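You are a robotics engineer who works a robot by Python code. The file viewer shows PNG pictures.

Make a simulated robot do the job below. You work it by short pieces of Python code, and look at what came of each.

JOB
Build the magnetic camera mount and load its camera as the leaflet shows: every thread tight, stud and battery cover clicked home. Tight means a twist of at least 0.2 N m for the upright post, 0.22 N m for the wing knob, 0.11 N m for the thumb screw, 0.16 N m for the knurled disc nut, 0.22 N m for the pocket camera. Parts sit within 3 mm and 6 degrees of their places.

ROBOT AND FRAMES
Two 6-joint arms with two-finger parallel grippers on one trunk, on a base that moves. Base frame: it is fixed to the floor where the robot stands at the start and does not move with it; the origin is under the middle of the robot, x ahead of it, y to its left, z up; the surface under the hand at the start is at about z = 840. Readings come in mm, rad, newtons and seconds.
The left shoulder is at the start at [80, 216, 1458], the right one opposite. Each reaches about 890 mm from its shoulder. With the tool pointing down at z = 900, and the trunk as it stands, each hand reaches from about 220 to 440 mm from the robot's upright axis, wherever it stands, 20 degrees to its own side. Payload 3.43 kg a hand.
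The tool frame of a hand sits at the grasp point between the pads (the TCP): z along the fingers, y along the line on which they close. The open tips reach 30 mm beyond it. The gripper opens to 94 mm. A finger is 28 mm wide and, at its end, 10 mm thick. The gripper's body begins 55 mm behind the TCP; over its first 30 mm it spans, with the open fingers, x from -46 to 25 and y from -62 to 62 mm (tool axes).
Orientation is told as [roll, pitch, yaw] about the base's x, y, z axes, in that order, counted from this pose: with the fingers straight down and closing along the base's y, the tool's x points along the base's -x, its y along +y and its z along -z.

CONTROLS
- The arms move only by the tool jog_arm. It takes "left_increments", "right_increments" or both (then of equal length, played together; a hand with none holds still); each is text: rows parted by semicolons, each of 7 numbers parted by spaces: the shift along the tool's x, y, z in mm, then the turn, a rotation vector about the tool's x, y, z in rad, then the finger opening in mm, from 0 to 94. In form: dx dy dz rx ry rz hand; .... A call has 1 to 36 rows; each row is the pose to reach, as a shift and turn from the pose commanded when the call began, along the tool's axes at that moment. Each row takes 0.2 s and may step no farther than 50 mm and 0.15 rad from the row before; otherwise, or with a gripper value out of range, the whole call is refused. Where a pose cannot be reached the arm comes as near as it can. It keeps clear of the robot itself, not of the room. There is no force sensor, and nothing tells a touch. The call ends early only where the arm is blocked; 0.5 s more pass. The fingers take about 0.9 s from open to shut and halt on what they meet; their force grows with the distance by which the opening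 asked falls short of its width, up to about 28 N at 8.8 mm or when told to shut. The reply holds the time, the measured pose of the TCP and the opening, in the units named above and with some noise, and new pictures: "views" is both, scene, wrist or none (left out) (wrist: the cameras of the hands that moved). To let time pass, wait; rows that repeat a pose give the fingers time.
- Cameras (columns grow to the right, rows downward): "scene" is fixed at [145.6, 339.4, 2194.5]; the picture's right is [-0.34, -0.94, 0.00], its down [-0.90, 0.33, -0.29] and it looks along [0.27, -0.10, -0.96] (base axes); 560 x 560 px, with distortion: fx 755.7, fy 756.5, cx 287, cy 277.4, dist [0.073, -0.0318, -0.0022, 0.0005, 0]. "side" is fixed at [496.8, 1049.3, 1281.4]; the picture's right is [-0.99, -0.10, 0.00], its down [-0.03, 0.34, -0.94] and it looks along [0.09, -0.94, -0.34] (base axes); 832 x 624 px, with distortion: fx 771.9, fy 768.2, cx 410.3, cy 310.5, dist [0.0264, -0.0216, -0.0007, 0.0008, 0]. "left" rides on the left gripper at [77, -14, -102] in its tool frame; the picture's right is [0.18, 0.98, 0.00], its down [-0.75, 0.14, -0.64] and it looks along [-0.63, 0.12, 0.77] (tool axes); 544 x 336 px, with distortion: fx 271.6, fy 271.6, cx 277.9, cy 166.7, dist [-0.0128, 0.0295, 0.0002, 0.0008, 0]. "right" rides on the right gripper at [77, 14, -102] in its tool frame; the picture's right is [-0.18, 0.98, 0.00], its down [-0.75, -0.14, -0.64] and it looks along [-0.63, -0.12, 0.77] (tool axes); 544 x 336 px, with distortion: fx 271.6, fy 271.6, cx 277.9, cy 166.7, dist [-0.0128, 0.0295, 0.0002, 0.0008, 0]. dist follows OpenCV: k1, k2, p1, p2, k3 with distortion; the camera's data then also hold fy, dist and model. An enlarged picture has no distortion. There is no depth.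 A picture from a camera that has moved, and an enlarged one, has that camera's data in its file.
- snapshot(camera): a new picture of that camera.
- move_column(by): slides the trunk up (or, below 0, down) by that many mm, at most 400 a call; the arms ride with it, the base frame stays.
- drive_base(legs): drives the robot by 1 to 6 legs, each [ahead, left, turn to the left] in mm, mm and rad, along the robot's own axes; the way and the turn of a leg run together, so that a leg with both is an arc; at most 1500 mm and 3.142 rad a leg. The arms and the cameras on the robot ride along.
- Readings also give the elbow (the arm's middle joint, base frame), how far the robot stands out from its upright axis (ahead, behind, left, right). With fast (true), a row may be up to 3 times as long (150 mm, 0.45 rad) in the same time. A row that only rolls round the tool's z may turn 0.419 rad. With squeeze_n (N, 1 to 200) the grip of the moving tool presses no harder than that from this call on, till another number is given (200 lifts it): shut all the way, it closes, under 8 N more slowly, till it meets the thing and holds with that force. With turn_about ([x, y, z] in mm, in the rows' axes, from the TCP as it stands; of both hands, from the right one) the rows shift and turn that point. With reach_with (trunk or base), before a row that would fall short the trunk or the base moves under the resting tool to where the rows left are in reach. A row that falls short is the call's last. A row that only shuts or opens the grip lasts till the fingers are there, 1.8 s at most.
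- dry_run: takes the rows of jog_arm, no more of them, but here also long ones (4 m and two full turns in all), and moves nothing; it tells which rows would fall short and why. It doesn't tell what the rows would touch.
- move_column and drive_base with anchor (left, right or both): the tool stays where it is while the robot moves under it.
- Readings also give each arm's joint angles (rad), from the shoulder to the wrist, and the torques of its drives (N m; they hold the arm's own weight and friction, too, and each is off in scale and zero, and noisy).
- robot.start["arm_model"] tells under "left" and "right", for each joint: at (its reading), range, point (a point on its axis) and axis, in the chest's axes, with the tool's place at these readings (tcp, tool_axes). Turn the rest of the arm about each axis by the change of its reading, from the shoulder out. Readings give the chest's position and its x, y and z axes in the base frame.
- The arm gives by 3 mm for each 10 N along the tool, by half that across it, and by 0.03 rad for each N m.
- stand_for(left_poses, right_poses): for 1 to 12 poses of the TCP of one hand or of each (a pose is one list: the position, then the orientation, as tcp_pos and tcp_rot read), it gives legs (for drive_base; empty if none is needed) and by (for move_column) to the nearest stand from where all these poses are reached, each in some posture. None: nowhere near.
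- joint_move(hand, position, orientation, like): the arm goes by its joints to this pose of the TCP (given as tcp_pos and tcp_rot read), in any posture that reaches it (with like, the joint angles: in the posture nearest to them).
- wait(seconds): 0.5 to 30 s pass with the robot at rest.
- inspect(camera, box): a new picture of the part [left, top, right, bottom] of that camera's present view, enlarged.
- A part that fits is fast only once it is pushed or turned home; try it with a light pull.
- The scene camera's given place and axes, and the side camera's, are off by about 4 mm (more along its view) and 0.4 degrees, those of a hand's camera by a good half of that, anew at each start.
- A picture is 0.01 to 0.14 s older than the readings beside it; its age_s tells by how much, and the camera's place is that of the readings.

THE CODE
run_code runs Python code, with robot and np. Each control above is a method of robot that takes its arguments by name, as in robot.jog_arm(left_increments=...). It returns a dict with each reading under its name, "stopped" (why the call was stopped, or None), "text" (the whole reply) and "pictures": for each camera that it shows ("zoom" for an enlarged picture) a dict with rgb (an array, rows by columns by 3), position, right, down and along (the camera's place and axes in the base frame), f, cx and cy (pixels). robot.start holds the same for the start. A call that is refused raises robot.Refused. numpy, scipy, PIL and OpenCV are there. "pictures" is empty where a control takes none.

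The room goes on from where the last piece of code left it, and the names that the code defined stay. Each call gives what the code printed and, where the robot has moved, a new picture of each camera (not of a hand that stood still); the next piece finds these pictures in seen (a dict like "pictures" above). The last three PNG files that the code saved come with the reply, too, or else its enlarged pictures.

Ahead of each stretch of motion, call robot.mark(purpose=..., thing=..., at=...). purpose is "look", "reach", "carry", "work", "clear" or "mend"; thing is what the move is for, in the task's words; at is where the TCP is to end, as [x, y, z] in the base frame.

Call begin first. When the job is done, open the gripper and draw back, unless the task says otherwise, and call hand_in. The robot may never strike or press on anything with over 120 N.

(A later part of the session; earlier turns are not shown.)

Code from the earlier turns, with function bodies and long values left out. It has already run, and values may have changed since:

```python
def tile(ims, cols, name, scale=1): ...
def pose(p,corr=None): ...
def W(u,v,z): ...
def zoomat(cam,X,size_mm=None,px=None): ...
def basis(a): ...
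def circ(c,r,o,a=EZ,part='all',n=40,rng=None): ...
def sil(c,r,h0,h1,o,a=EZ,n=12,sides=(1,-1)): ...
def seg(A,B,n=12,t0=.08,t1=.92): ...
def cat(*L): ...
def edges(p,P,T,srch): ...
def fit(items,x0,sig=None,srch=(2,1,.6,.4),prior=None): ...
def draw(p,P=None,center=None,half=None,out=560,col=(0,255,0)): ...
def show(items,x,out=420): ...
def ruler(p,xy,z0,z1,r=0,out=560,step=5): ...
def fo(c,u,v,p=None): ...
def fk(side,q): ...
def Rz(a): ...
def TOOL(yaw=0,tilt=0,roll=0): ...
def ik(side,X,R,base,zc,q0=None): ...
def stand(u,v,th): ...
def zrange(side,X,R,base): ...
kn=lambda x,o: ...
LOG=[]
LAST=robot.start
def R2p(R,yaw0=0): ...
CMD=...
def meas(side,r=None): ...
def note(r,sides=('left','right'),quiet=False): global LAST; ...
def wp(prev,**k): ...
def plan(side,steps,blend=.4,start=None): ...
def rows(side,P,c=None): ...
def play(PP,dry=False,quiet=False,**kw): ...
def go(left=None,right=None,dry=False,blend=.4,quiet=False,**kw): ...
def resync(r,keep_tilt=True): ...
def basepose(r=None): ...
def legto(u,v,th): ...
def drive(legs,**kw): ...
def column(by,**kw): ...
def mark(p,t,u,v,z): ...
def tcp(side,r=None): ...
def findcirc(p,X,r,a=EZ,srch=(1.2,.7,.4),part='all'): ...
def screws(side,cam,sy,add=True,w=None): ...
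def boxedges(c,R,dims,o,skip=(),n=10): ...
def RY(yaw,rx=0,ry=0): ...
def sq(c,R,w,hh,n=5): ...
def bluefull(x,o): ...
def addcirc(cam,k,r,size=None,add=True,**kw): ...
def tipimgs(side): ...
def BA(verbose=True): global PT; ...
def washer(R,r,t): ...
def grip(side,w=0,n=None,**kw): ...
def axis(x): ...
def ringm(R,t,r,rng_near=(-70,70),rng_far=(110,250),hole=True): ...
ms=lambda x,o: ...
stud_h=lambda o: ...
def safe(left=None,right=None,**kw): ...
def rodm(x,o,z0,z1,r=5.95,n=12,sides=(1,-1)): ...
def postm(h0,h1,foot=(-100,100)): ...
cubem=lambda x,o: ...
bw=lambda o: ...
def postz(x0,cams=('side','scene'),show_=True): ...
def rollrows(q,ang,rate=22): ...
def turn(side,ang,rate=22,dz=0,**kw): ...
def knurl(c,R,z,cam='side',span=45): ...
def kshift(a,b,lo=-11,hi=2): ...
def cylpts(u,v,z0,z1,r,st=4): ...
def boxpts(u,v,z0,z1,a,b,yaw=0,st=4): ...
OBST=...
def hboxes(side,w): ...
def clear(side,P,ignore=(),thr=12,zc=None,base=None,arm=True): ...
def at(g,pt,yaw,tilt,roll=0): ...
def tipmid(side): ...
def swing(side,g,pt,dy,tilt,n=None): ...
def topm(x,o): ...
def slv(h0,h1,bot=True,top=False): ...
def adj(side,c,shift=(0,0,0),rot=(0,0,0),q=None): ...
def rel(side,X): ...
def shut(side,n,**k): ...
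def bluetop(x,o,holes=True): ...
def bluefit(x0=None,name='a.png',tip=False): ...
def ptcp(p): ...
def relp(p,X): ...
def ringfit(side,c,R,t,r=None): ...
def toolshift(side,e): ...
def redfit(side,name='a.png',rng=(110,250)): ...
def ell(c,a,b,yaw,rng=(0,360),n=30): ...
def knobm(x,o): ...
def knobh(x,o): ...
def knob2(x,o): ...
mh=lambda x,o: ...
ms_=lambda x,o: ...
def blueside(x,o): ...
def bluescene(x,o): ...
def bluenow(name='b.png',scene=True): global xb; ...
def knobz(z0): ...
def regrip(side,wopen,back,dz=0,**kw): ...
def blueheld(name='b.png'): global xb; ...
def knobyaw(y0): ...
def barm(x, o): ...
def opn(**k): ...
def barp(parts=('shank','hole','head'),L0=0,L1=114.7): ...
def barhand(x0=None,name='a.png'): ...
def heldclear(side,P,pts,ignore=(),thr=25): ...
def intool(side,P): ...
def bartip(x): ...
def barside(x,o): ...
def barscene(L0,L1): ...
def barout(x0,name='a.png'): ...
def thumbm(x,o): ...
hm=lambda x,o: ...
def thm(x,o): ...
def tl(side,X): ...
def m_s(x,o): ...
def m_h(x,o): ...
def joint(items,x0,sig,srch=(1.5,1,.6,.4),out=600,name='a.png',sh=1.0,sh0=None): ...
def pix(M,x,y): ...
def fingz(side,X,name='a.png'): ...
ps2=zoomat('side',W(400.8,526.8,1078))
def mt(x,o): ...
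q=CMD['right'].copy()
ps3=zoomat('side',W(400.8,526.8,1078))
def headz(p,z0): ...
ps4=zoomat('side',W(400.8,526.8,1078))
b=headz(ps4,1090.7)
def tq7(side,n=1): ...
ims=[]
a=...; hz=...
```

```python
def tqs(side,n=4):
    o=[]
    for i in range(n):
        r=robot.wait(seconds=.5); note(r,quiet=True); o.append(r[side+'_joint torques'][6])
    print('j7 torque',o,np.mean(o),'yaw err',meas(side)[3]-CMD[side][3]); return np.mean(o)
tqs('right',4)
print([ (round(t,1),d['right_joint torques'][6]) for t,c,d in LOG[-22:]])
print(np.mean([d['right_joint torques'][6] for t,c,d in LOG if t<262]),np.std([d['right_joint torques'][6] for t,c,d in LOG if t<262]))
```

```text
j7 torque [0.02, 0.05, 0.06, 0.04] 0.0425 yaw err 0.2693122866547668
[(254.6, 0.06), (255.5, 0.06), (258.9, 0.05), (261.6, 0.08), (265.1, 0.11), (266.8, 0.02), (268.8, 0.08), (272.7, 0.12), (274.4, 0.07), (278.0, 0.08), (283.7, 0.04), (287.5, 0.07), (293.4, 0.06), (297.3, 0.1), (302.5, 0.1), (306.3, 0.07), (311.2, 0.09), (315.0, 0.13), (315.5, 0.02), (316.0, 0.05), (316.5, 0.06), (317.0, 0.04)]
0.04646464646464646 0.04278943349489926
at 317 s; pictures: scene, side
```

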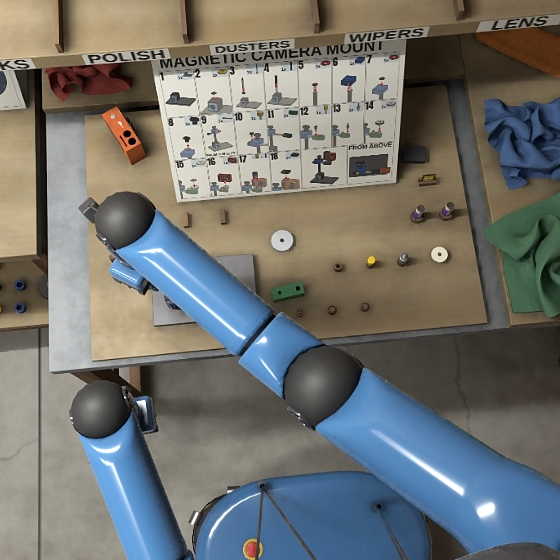

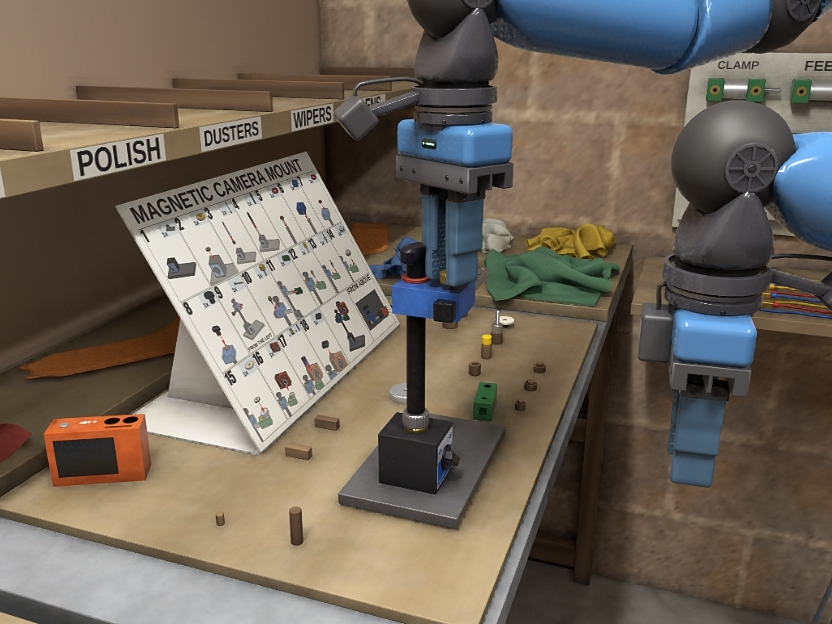

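```python
pa=zoomat('side',W(400.8,526.8,1078))
q=CMD['right']; r=play({'right':np.array([q,wp(q,dyaw=-1),wp(q,dyaw=-2),wp(q,dyaw=-3),wp(q,dyaw=-3.3)])},squeeze_n=27)
tqs('right',2)
pb=zoomat('side',W(400.8,526.8,1078))
tile([draw(p,None,W(400.8,526.8,1084),110,700) for p in(pa,pb)],2,'a.png')
```

```text
t=318.2 right at [ 399.7   526.71 1111.9  -126.      0.06   -0.29   17.5 ] err [-2.   -0.99  0.4   0.3   0.06 -0.29] zc 1503.6 j6,7 [-1.698, 2.976] tq [2.82, 23.18, -1.26, 6.71, -0.52, 0.26, 0.11]
j7 torque [0.03, 0.04] 0.035 yaw err 0.18886129538290675
at 319 s; pictures: scene, right, side, a.png
```

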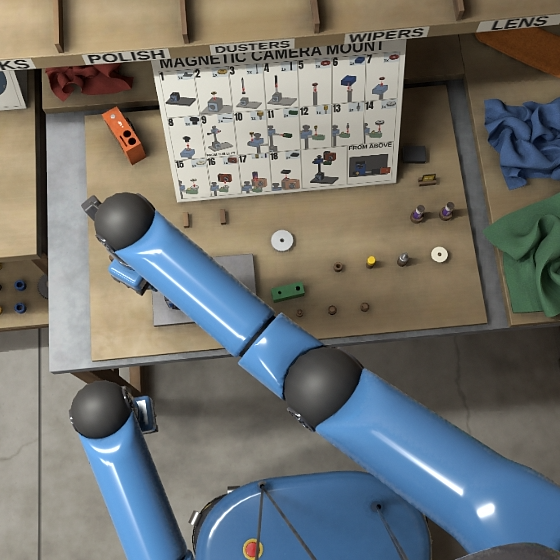

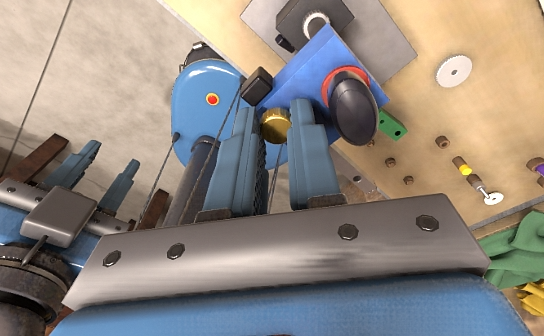

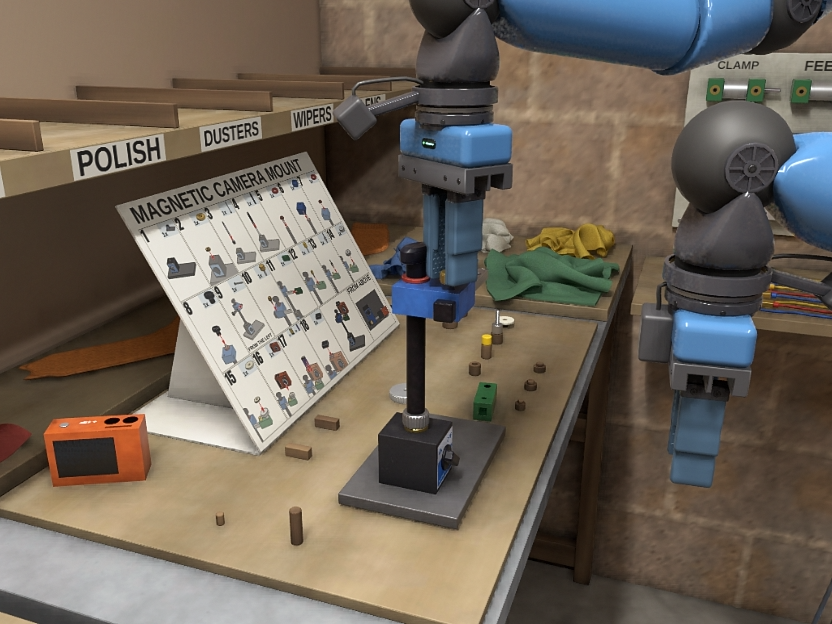

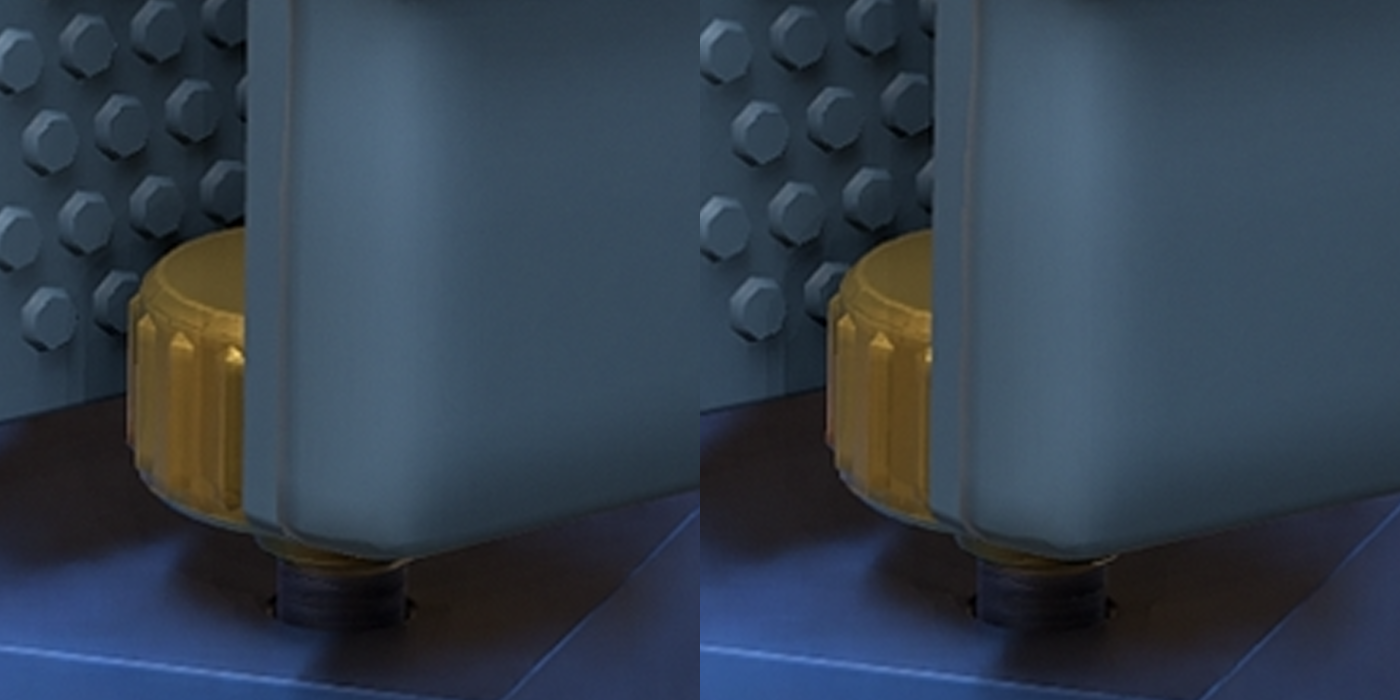

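```python
regrip('right',25,70,quiet=True,squeeze_n=27)
pa=zoomat('side',W(400.8,526.8,1078))
q=CMD['right']; r=play({'right':np.array([wp(q,dyaw=-7),wp(q,dyaw=-17),wp(q,dyaw=-27)])})
pb=zoomat('side',W(400.8,526.8,1078))
tile([draw(p,None,W(400.8,526.8,1084),110,700) for p in(pa,pb)],2,'a.png')
```

```text
t=322.7 right at [ 401.8   527.36 1111.    -83.2     0.11   -0.11   17.4 ] err [ 0.1  -0.34 -0.5   0.1   0.11 -0.11] zc 1504.1 j6,7 [-1.698, 2.227] tq [1.43, 22.61, -1.2, 7.44, 0.0, 0.42, 0.23]
at 323 s; pictures: scene, right, side, a.png
```

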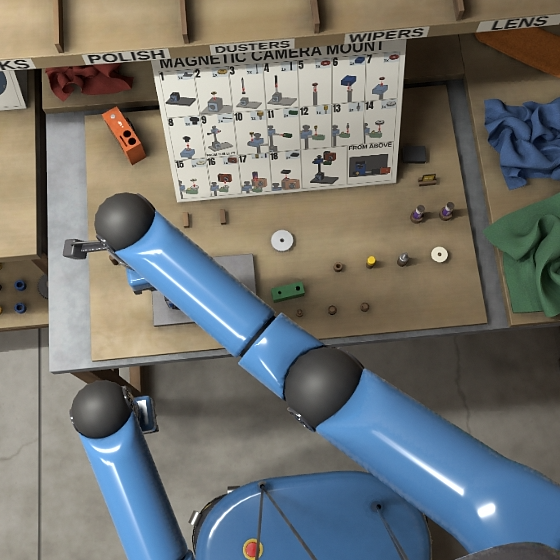

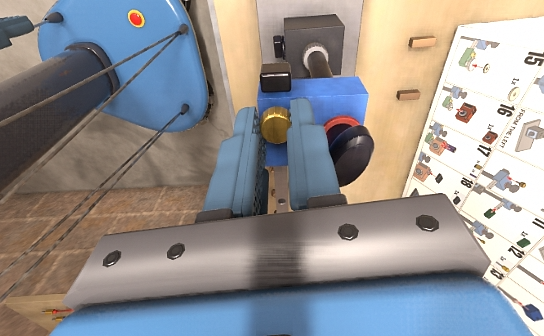

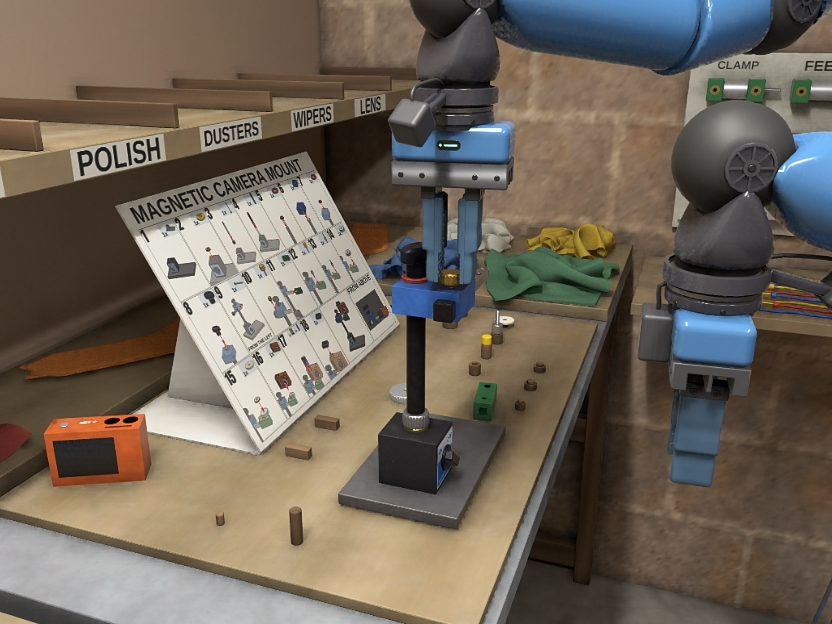

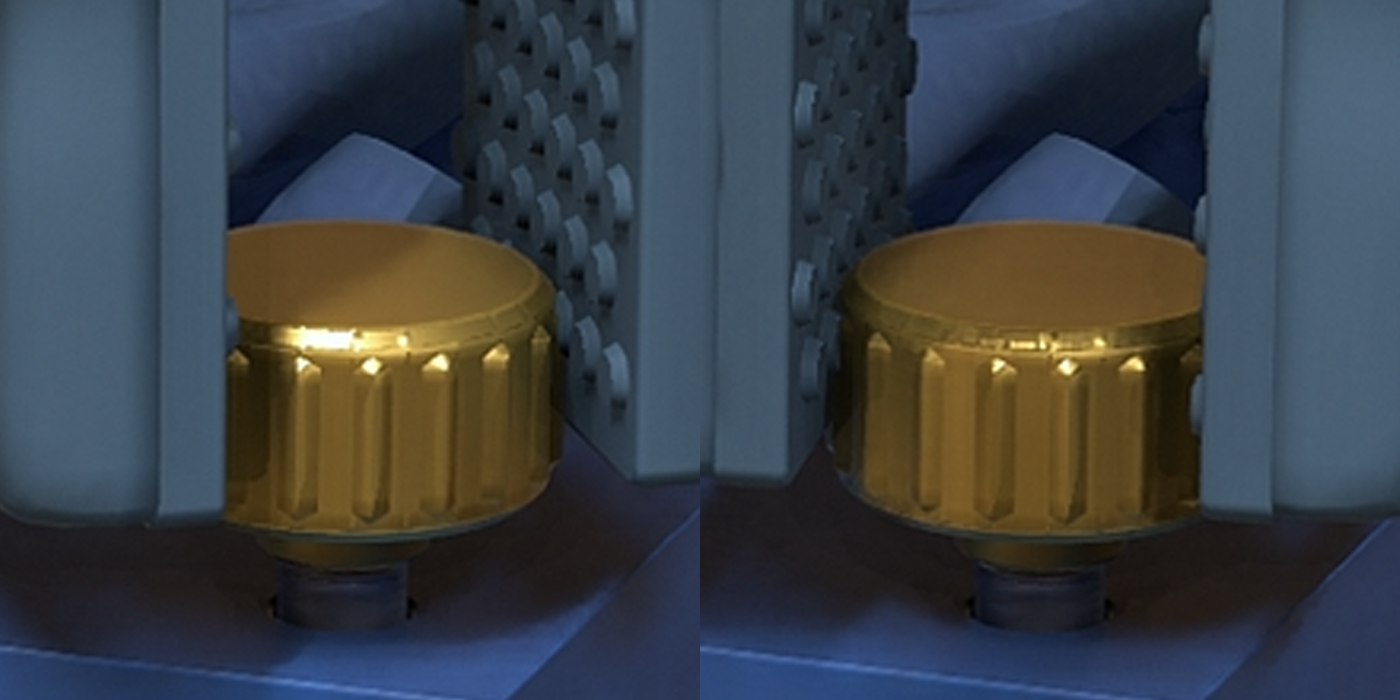

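```python
def greenm(x,o,skip=(),holes=(1,1),sock=True):
    # x: top centre u,v,z, yaw, rx, ry ; GD: width,length,height,h1,r1,h2,r2,socket depth below top,socket size
    g=GD if len(x)<=6 else x[6:]
    R=RY(*x[3:6]); c=W(*x[:3]); L=[boxedges(c,R,g[:3],o,skip)]
    if holes[0]: L.append(circ(c+R[:,1]*g[3],g[4],o,R[:,2],n=14))
    if holes[1]: L.append(circ(c+R[:,1]*g[5],g[6],o,R[:,2],n=14))
    if sock and (o-c)@R[:,1]>g[1]/2+10: L.append(sq(c+R[:,1]*g[1]/2-R[:,2]*g[7],R,g[8],g[8]))
    return cat(*L)
GD=np.array([21.6,58,22.5,15,3.2,-19,4.3,11,10.6])
it=[(zoomat(c,W(417,321,865)),greenm) for c in('side','scene')]
x=fit(it,[417.2,321,874.7,8.2,0,0,*GD],[2,2,1,2,.01,.01,1,1,1,1,.5,1,.5,1,.5],srch=(1.5,1,.6,.4)); print(x,fit.rms,fit.n); tile(show(it,x,800),2,'a.png')
```

```text
[417.87 320.99 874.72   8.17  -0.    -0.    21.86  57.8   22.78  15.05   2.98 -18.97   4.28  10.76  10.14] 0.16051333696420553 (274, 276)
at 323 s; pictures: a.png
```

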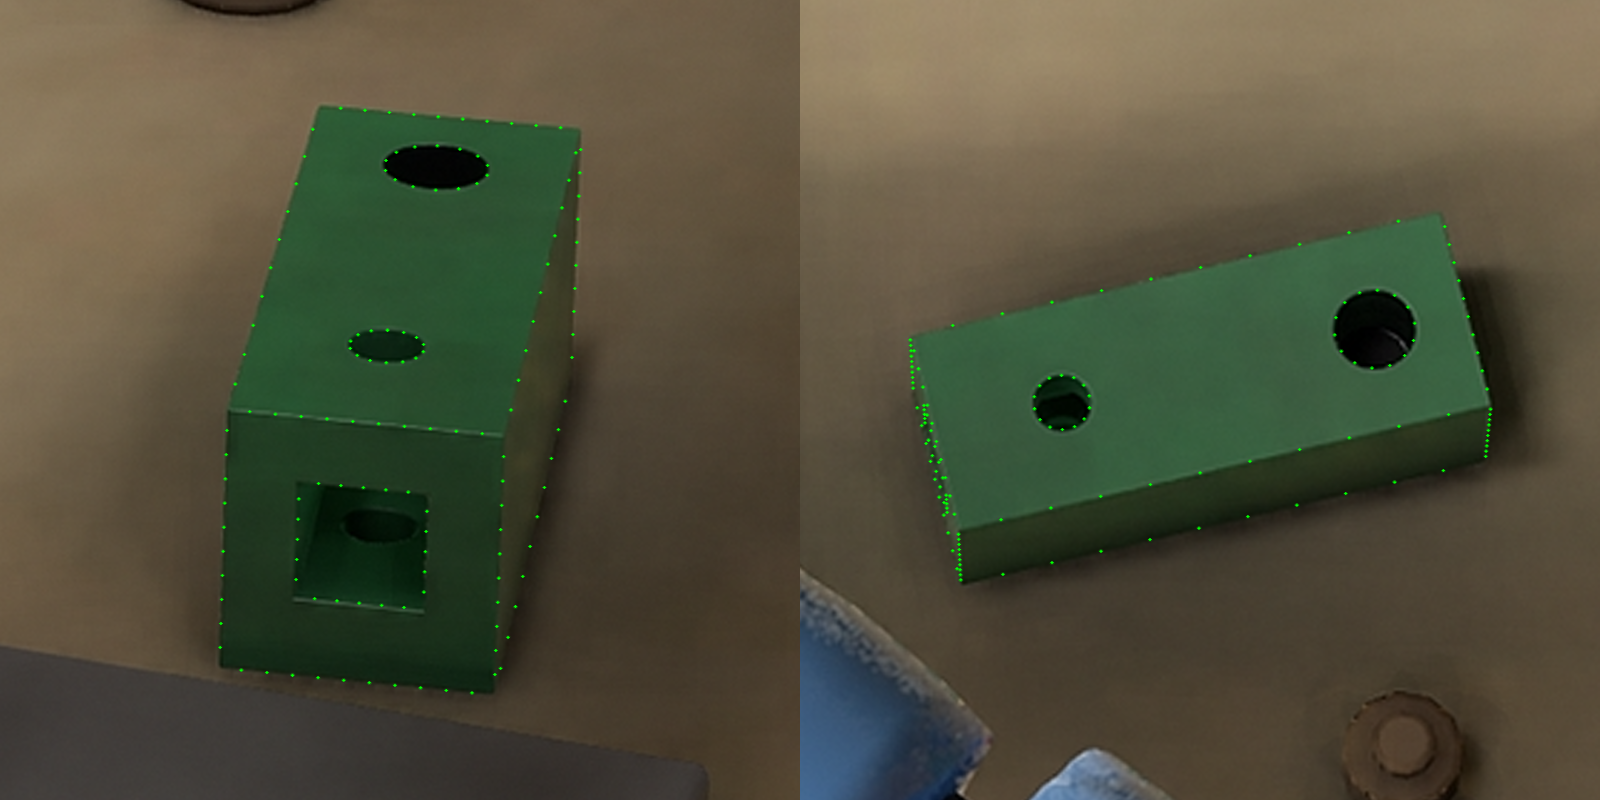

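```python
GD=np.array([21.9,57.9,22.6,15.05,3.0,-19,4.28,10.85,10.25]); G0=x[:6].copy()
OBST['thumb']=cylpts(400.8,526.8,1072,1087.7,10)
mark('clear','thumb screw',399,526,1137)
opn(right=25)
st=[dict(u=400,dz=26,sp=90),dict(u=398,v=450,z=1134,yaw=-55,rs=42,w=30),dict(u=405,v=335,z=1085,yaw=10,rs=42,w=42),dict(u=418.5,v=320,z=915,yaw=98.2,rs=42),dict(t=.3)]
P=plan('right',st); clear('right',P[2:],thr=30)
go(right=st,dry=True)
```

```text
clearance right {'post': (19.8, 'f+', 0.0), 'green': (13.3, 'f+', 24.0), 'bar': (14.2, 'f+', 7.5), 'knob': (3.2, 'f+', 0.0), 'thumb': (18.0, 'f+', 0.0)}
27 rows: every row is in reach
at 324 s; pictures: scene, right, side
```

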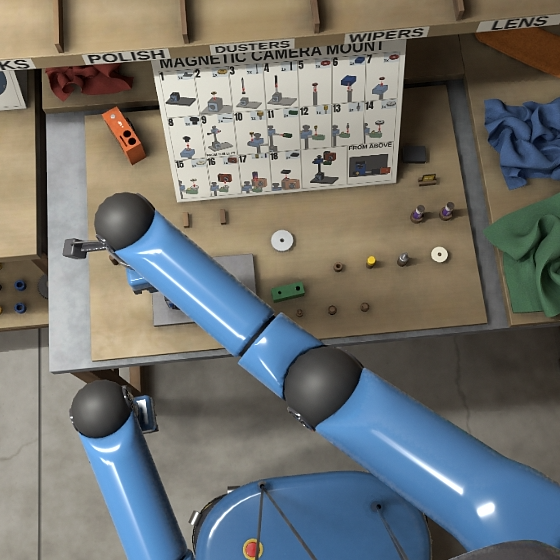

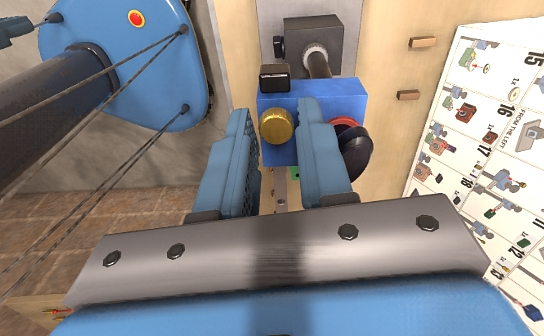

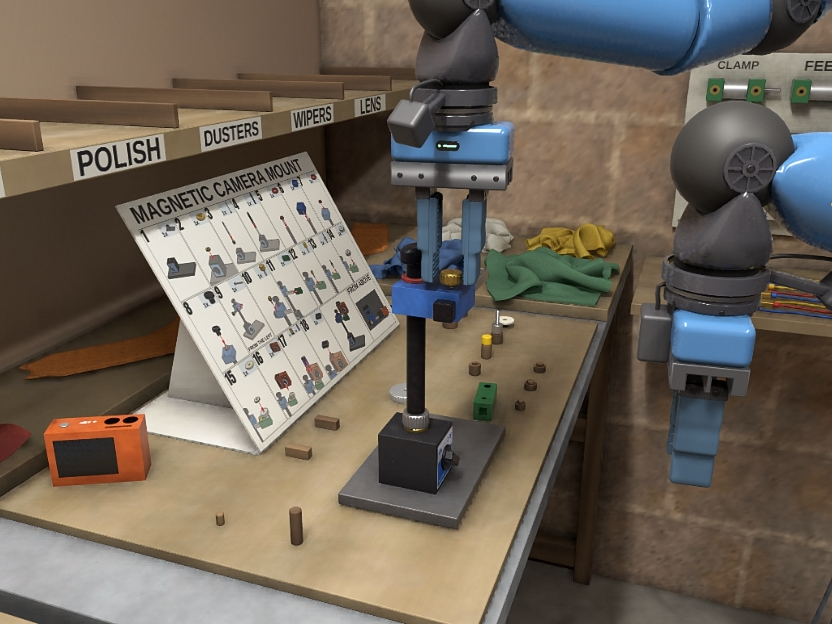

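```python
st=[dict(u=400,dz=22,sp=80),dict(u=393,v=505,z=1140,yaw=-76,sp=120),dict(u=396,v=440,z=1132,yaw=-50,rs=42,w=30),dict(u=405,v=335,z=1085,yaw=10,rs=42,w=42),dict(u=418.5,v=320,z=918,yaw=98.2,rs=42),dict(t=.3)]
P=plan('right',st); clear('right',P[2:],thr=20)
mark('reach','green block',418,320,885)
safe(right=st)
it=[(zoomat('side',W(417,321,865)),greenm),(zoomat('right',W(417,321,870),75),lambda x,o:greenm(x,o,skip=[(1,-1,-1),(1,1,-1),(0,1,1)],sock=False))]
x=joint(it,G0,[.1,.1,.1,.2,.01,.01],srch=(2.5,1.5,1,.6,.4),sh=2); print(tl('right',x))
```

```text
clearance right {'green': (15.7, 'f+', 24.0), 'bar': (15.2, 'f+', 7.5), 'knob': (6.0, 'f+', 0.0), 'thumb': (18.3, 'f+', 0.0)}
t=329.2 right at [417.58 320.07 917.2   98.37  -0.11   0.34  41.2 ] err [-0.92  0.07 -0.8   0.17 -0.11  0.34] zc 1504.1 j6,7 [-1.415, -1.251] tq [1.14, 17.95, -1.19, 6.98, 0.08, 0.25, 0.08]
fit [417.94 321.02 874.71   8.2   -0.01  -0.  ] shift {'right': array([-0.12,  0.52, -1.01])} rms 0.14 (235, 236)
[-1.75 -1.45 43.7 ]
at 329 s; pictures: scene, right, side, a.png
```

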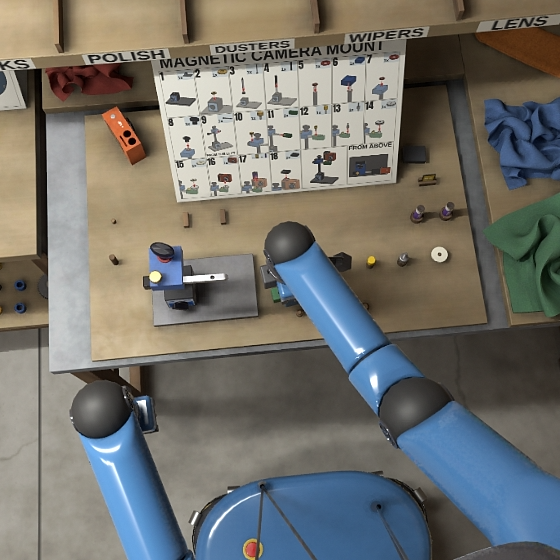

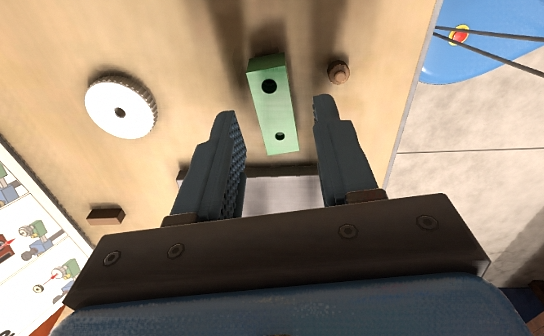

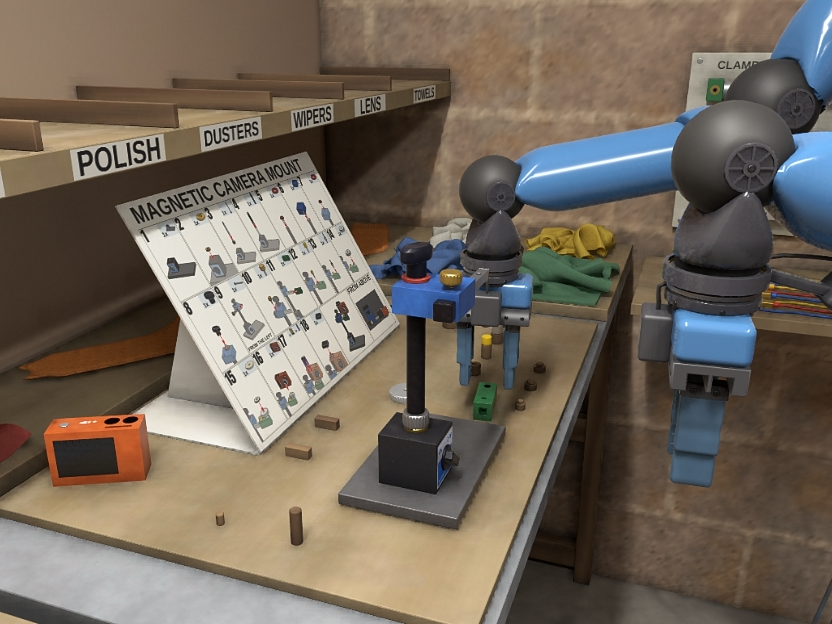

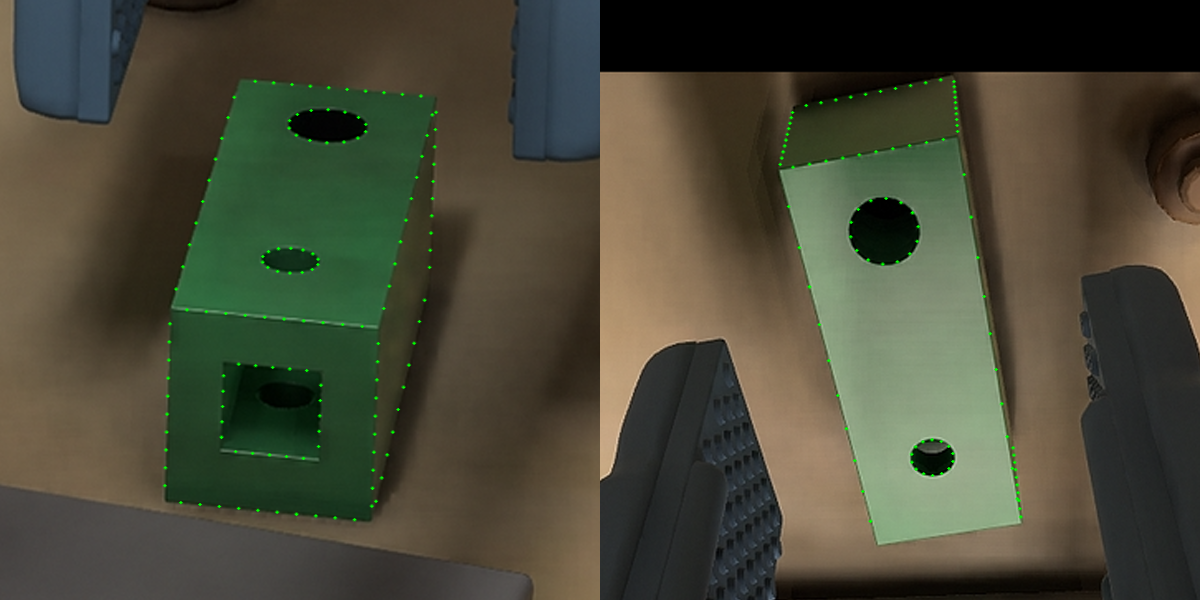

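```python
e=tl('right',x); sft=toolshift('right',e-[0,0,11])
safe(right=[dict(du=sft['du'],dv=sft['dv'],dz=-12,w=33,sp=90),dict(dz=sft['dz']+12,w=30,sp=70)])
shut('right',24)
del OBST['green']
tile([zoomat('side',W(400,440,1060))['rgb'],zoomat('scene',W(400,450,1060))['rgb']],2,'a.png')
```

```text
t=330.8 right at [418.6  322.51 886.1   98.37  -0.11   0.34  34.7 ] err [-1.09  0.57  0.8   0.17 -0.11  0.34] zc 1504.1 j6,7 [-1.255, -1.25] tq [0.78, 17.68, -1.26, 6.7, 0.05, 0.16, 0.09]
t=332.5 right at [418.7  322.53 885.8   98.26  -0.11   0.34  21.8 ] err [-0.99  0.59  0.5   0.06 -0.11  0.34] zc 1504.9 j6,7 [-1.25, -1.25] tq [0.91, 17.46, -1.23, 5.61, 0.05, 0.44, 0.06]
at 332 s; pictures: scene, right, side, a.png
```

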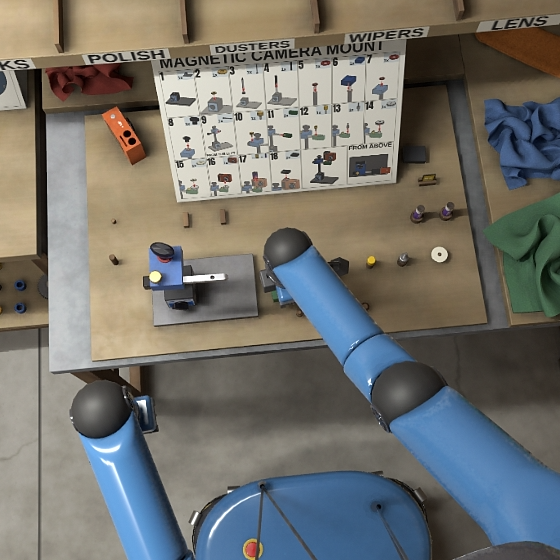

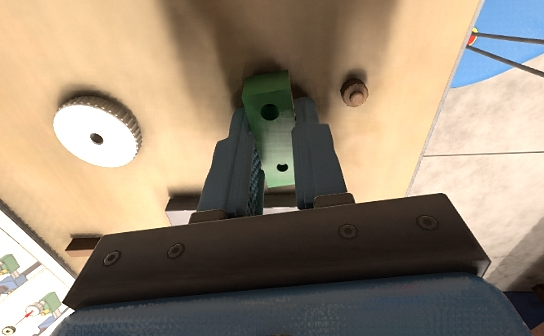

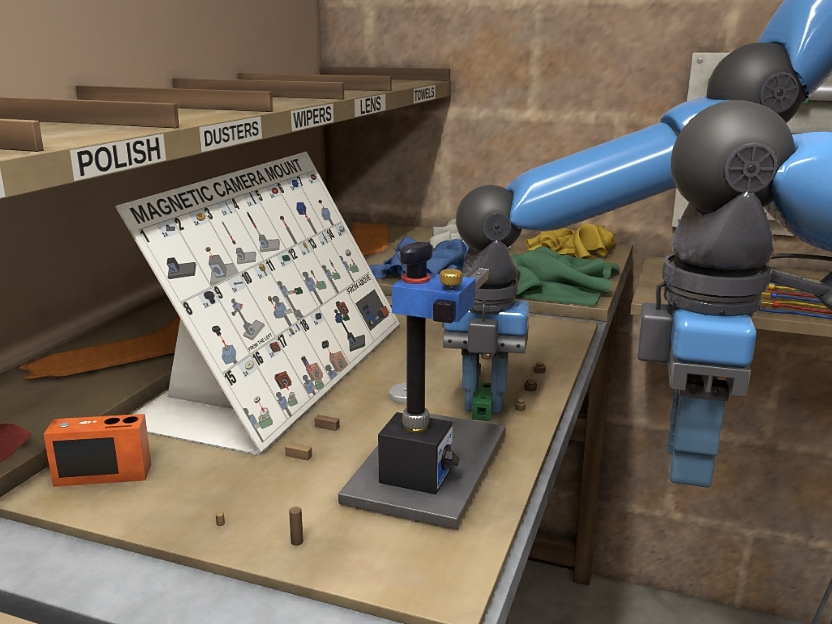

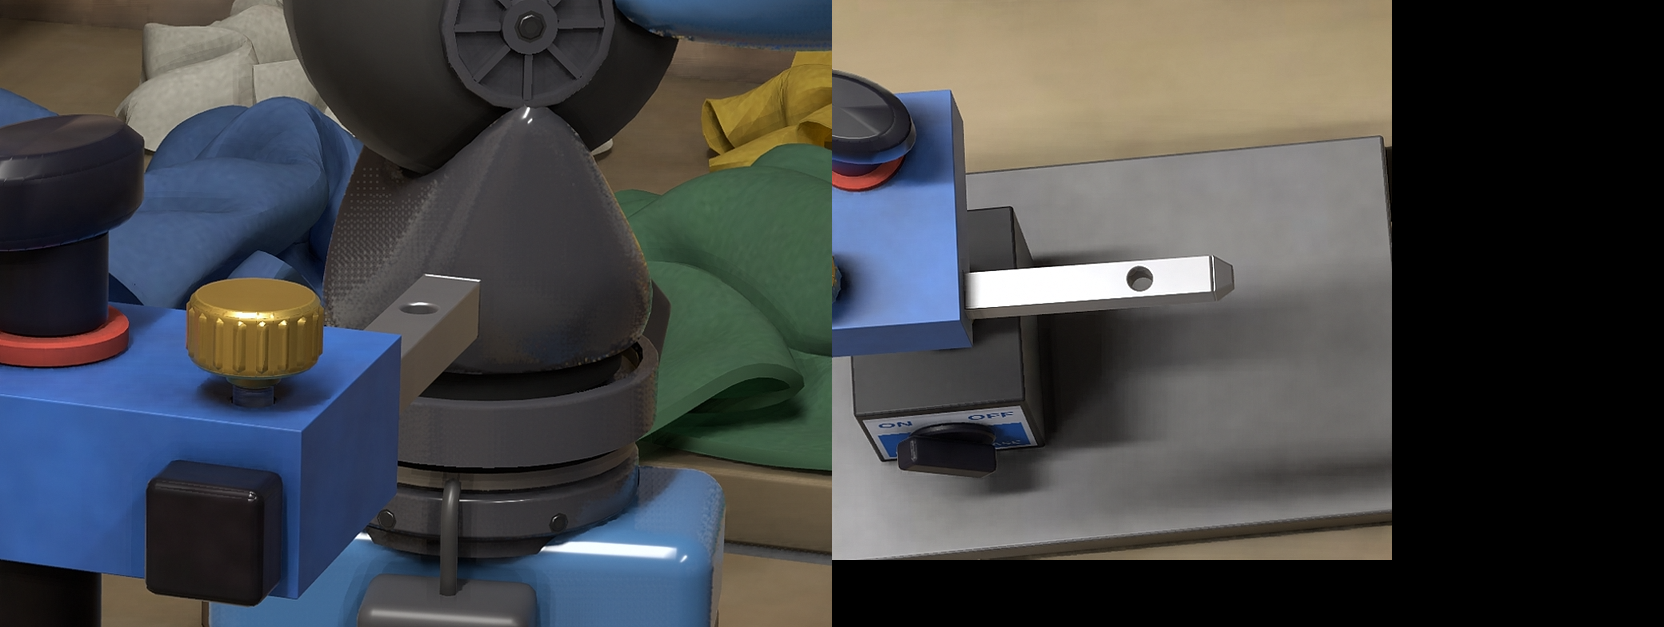

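```python
def barend(x,o,L=30,end=True):
    R=RY(x[3]); c=W(*x[:3]); w=4.95; e=-18.3
    l=[circ(c,3.38,o,n=16)]+[seg(c+R[:,0]*sg*w+R[:,1]*L,c+R[:,0]*sg*w+R[:,1]*e,8) for sg in(1,-1)]
    if end: l.append(seg(c+R[:,0]*w+R[:,1]*e,c-R[:,0]*w+R[:,1]*e,5))
    return cat(*l)
it=[(zoomat('side',W(400,440,1060)),lambda x,o:barend(x,o,14)),(zoomat('scene',W(400,450,1060)),lambda x,o:barend(x,o,42,False))]
BX=fit(it,[400,441.9,1061.8,-.3],[1,1,1,1],srch=(1,.6,.4)); print(BX,fit.rms); tile(show(it,BX,500),2,'b.png')
mark('carry','green block',400,427,1078)
st=[dict(dz=30,sp=80),dict(u=408,v=335,z=1040,yaw=93),dict(u=401,v=362,z=1078,yaw=90,sp=160),dict(u=401,v=383.5,z=1079,yaw=89.7,sp=80),dict(t=.3)]
P=plan('right',st); P[:,6]=22; clear('right',P,thr=25); heldclear('right',P,boxpts(0,0,11,33.6,58,22))
safe(right=st)
tile([zoomat('side',W(400,420,1060))['rgb'],zoomat('right',W(400,405,1065),75)['rgb']],2,'a.png')
```

```text
[ 399.24  442.6  1061.42   -1.43] 0.14569863087114146
clearance right {'table': (7.1, 'f+', 0.0), 'bar': (20.2, 'f+', 10.0)}
held {'table': (3.5, np.float64(0.0)), 'bar': (4.9, np.float64(10.0))}
t=334.9 right at [ 401.47  383.35 1079.4    89.72   -0.11    0.17   21.8 ] err [ 0.47 -0.15  0.4   0.02 -0.11  0.17] zc 1503.9 j6,7 [-1.897, -0.983] tq [1.22, 18.33, -1.14, 7.33, 0.13, 0.25, 0.02]
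at 335 s; pictures: scene, right, side, b.png, a.png
```

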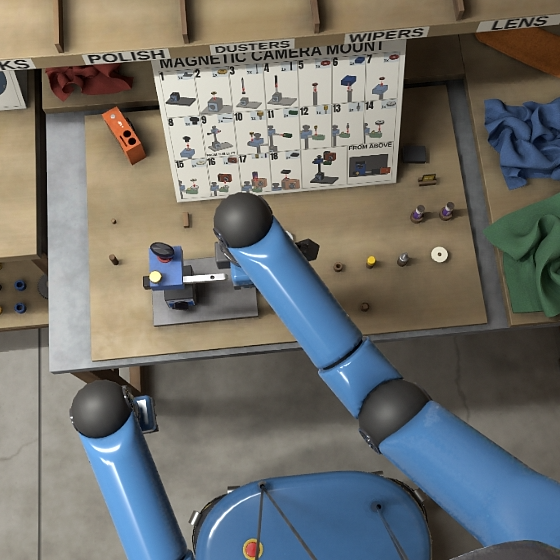

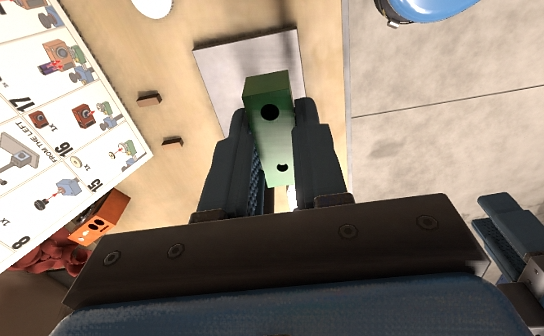

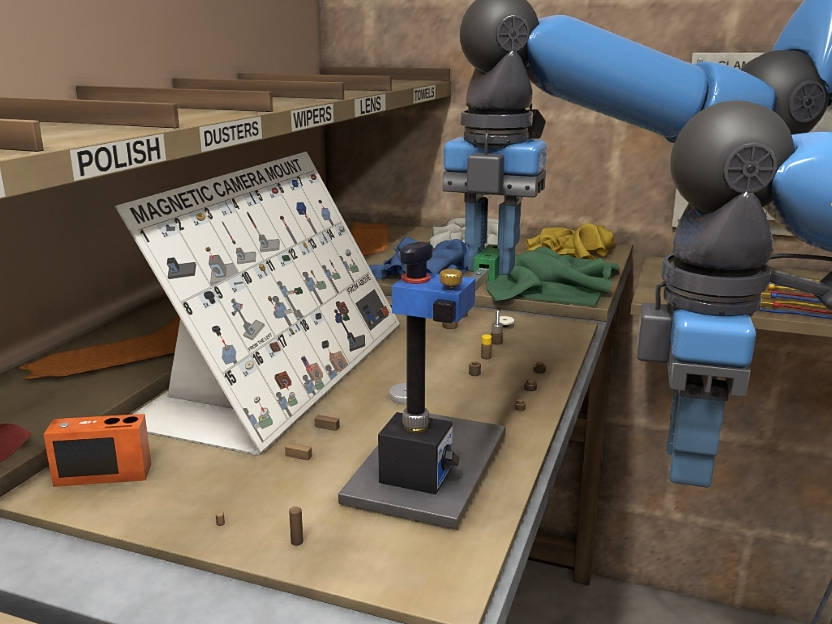

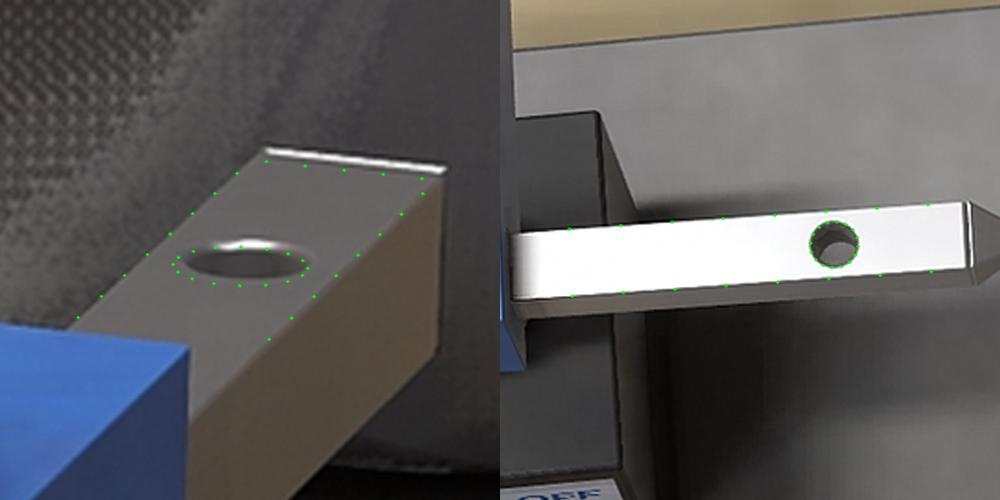

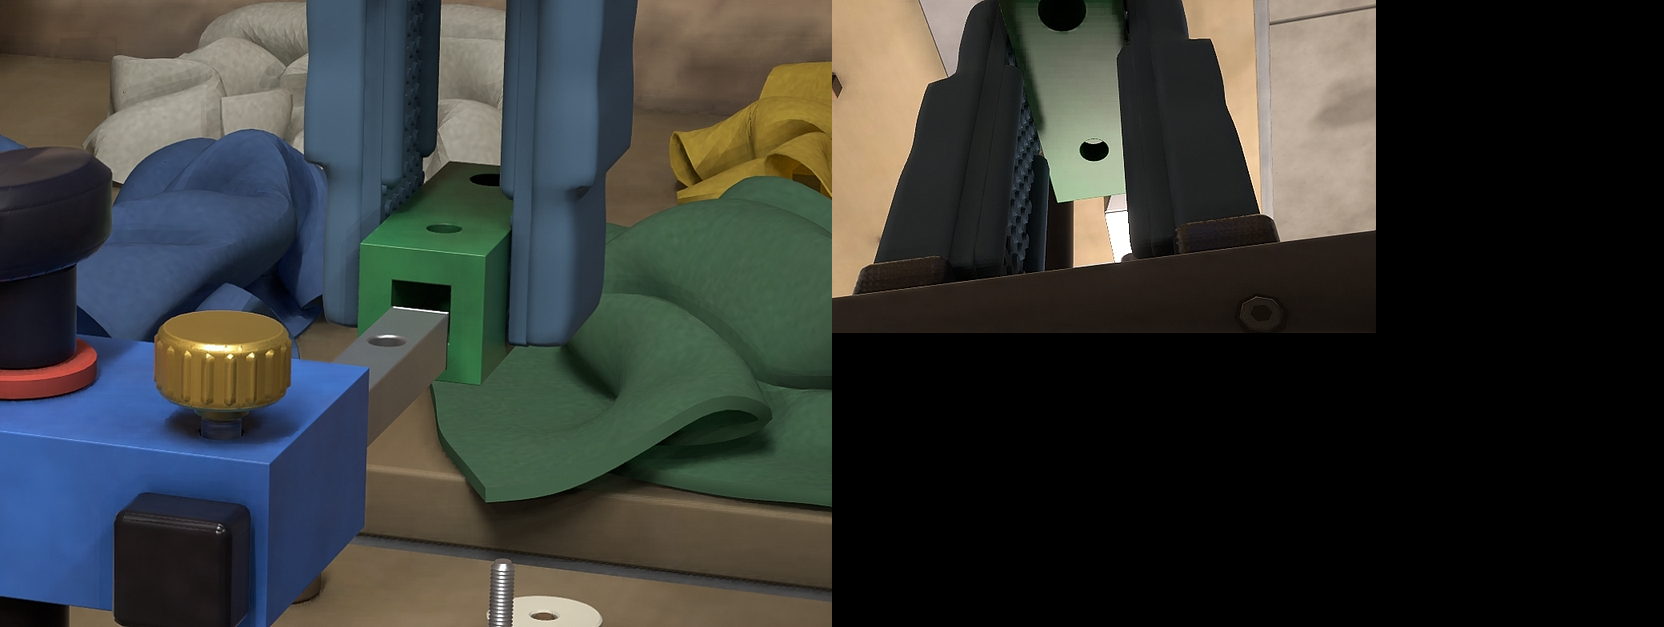

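```python
it=[(zoomat(c,W(421,513,1065),100),lambda x,o:boxedges(W(*x[:3]),RY(x[3]),[62.85,49.9,25.8],o)) for c in('side','scene')]
xb=fit(it,[421.2,512.85,1071.7,-.7],[1,1,.5,1],srch=(1,.6,.4)); print('blue',xb,fit.rms); ims=show(it,xb,500)
it=[(zoomat('side',W(400,440,1060)),lambda x,o:barend(x,o,14,False)),(zoomat('scene',W(400,450,1060)),lambda x,o:barend(x,o,42,False))]
BX=fit(it,[399.3,442.4,1061.8,-1.3],[1,1,1,1],srch=(1,.6,.4)); print('bar',BX,fit.rms); tile(ims+show(it,BX,500),2,'b.png')
def gface(x,o):
    R=RY(*x[3:6]); c=W(*x[:3]); f=c+R[:,1]*GD[1]/2; a=R[:,0]; z=R[:,2]; w=GD[0]/2; s_=GD[8]/2; sc=f-z*GD[7]
    return cat(seg(f-a*w,f+a*w),seg(f+a*w,f+a*w-z*14),seg(f-a*w,f-a*w-z*GD[2]),seg(sc+z*s_-a*s_,sc+z*s_+a*s_,6),seg(sc+z*s_-a*s_,sc-z*s_-a*s_,6),seg(sc+z*s_+a*s_,sc+a*s_+z,4),
      circ(c+R[:,1]*GD[3],GD[4],o,z,n=14),seg(f+a*w,f+a*w-R[:,1]*50),seg(f-a*w,f-a*w-R[:,1]*14,4),seg(f-a*w-z*GD[2],f-a*4-z*GD[2],5))
def ghand(x,o):
    R=RY(*x[3:6]); c=W(*x[:3]); a=R[:,0]; l=R[:,1]; z=R[:,2]; w=GD[0]/2; f=c+l*GD[1]/2; b=c-l*GD[1]/2
    return cat(circ(c+l*GD[3],GD[4],o,z,n=14),circ(c+l*GD[5],GD[6],o,z,n=14),seg(f+a*w,f-a*6),seg(b+a*w,b-a*w),seg(b+a*w-z*GD[2],b-a*w-z*GD[2]),seg(b+a*w,f+a*w,14),seg(b+a*w,b+a*w-z*GD[2],6))
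it=[(zoomat('side',W(400,420,1060)),gface),(zoomat('right',W(400.5,375,1065),85),ghand)]
xg=joint(it,[400.3,383,1067.8,-.3,0,0],[2,2,2,1,1,1],srch=(2,1.5,1,.6,.4),sh=1,out=700); print(tl('right',xg))
```

```text
blue [ 421.24  512.95 1071.64   -0.91] 0.13923244740924784
bar [ 399.28  442.62 1061.36   -1.4 ] 0.12070374582913526
fit [ 401.63  381.93 1068.64   -0.18   -0.34    0.03] shift {'right': array([-0.77, -0.66,  0.68])} rms 0.11 (170, 171)
[-0.1   0.13 10.17]
at 335 s; pictures: b.png, a.png
```

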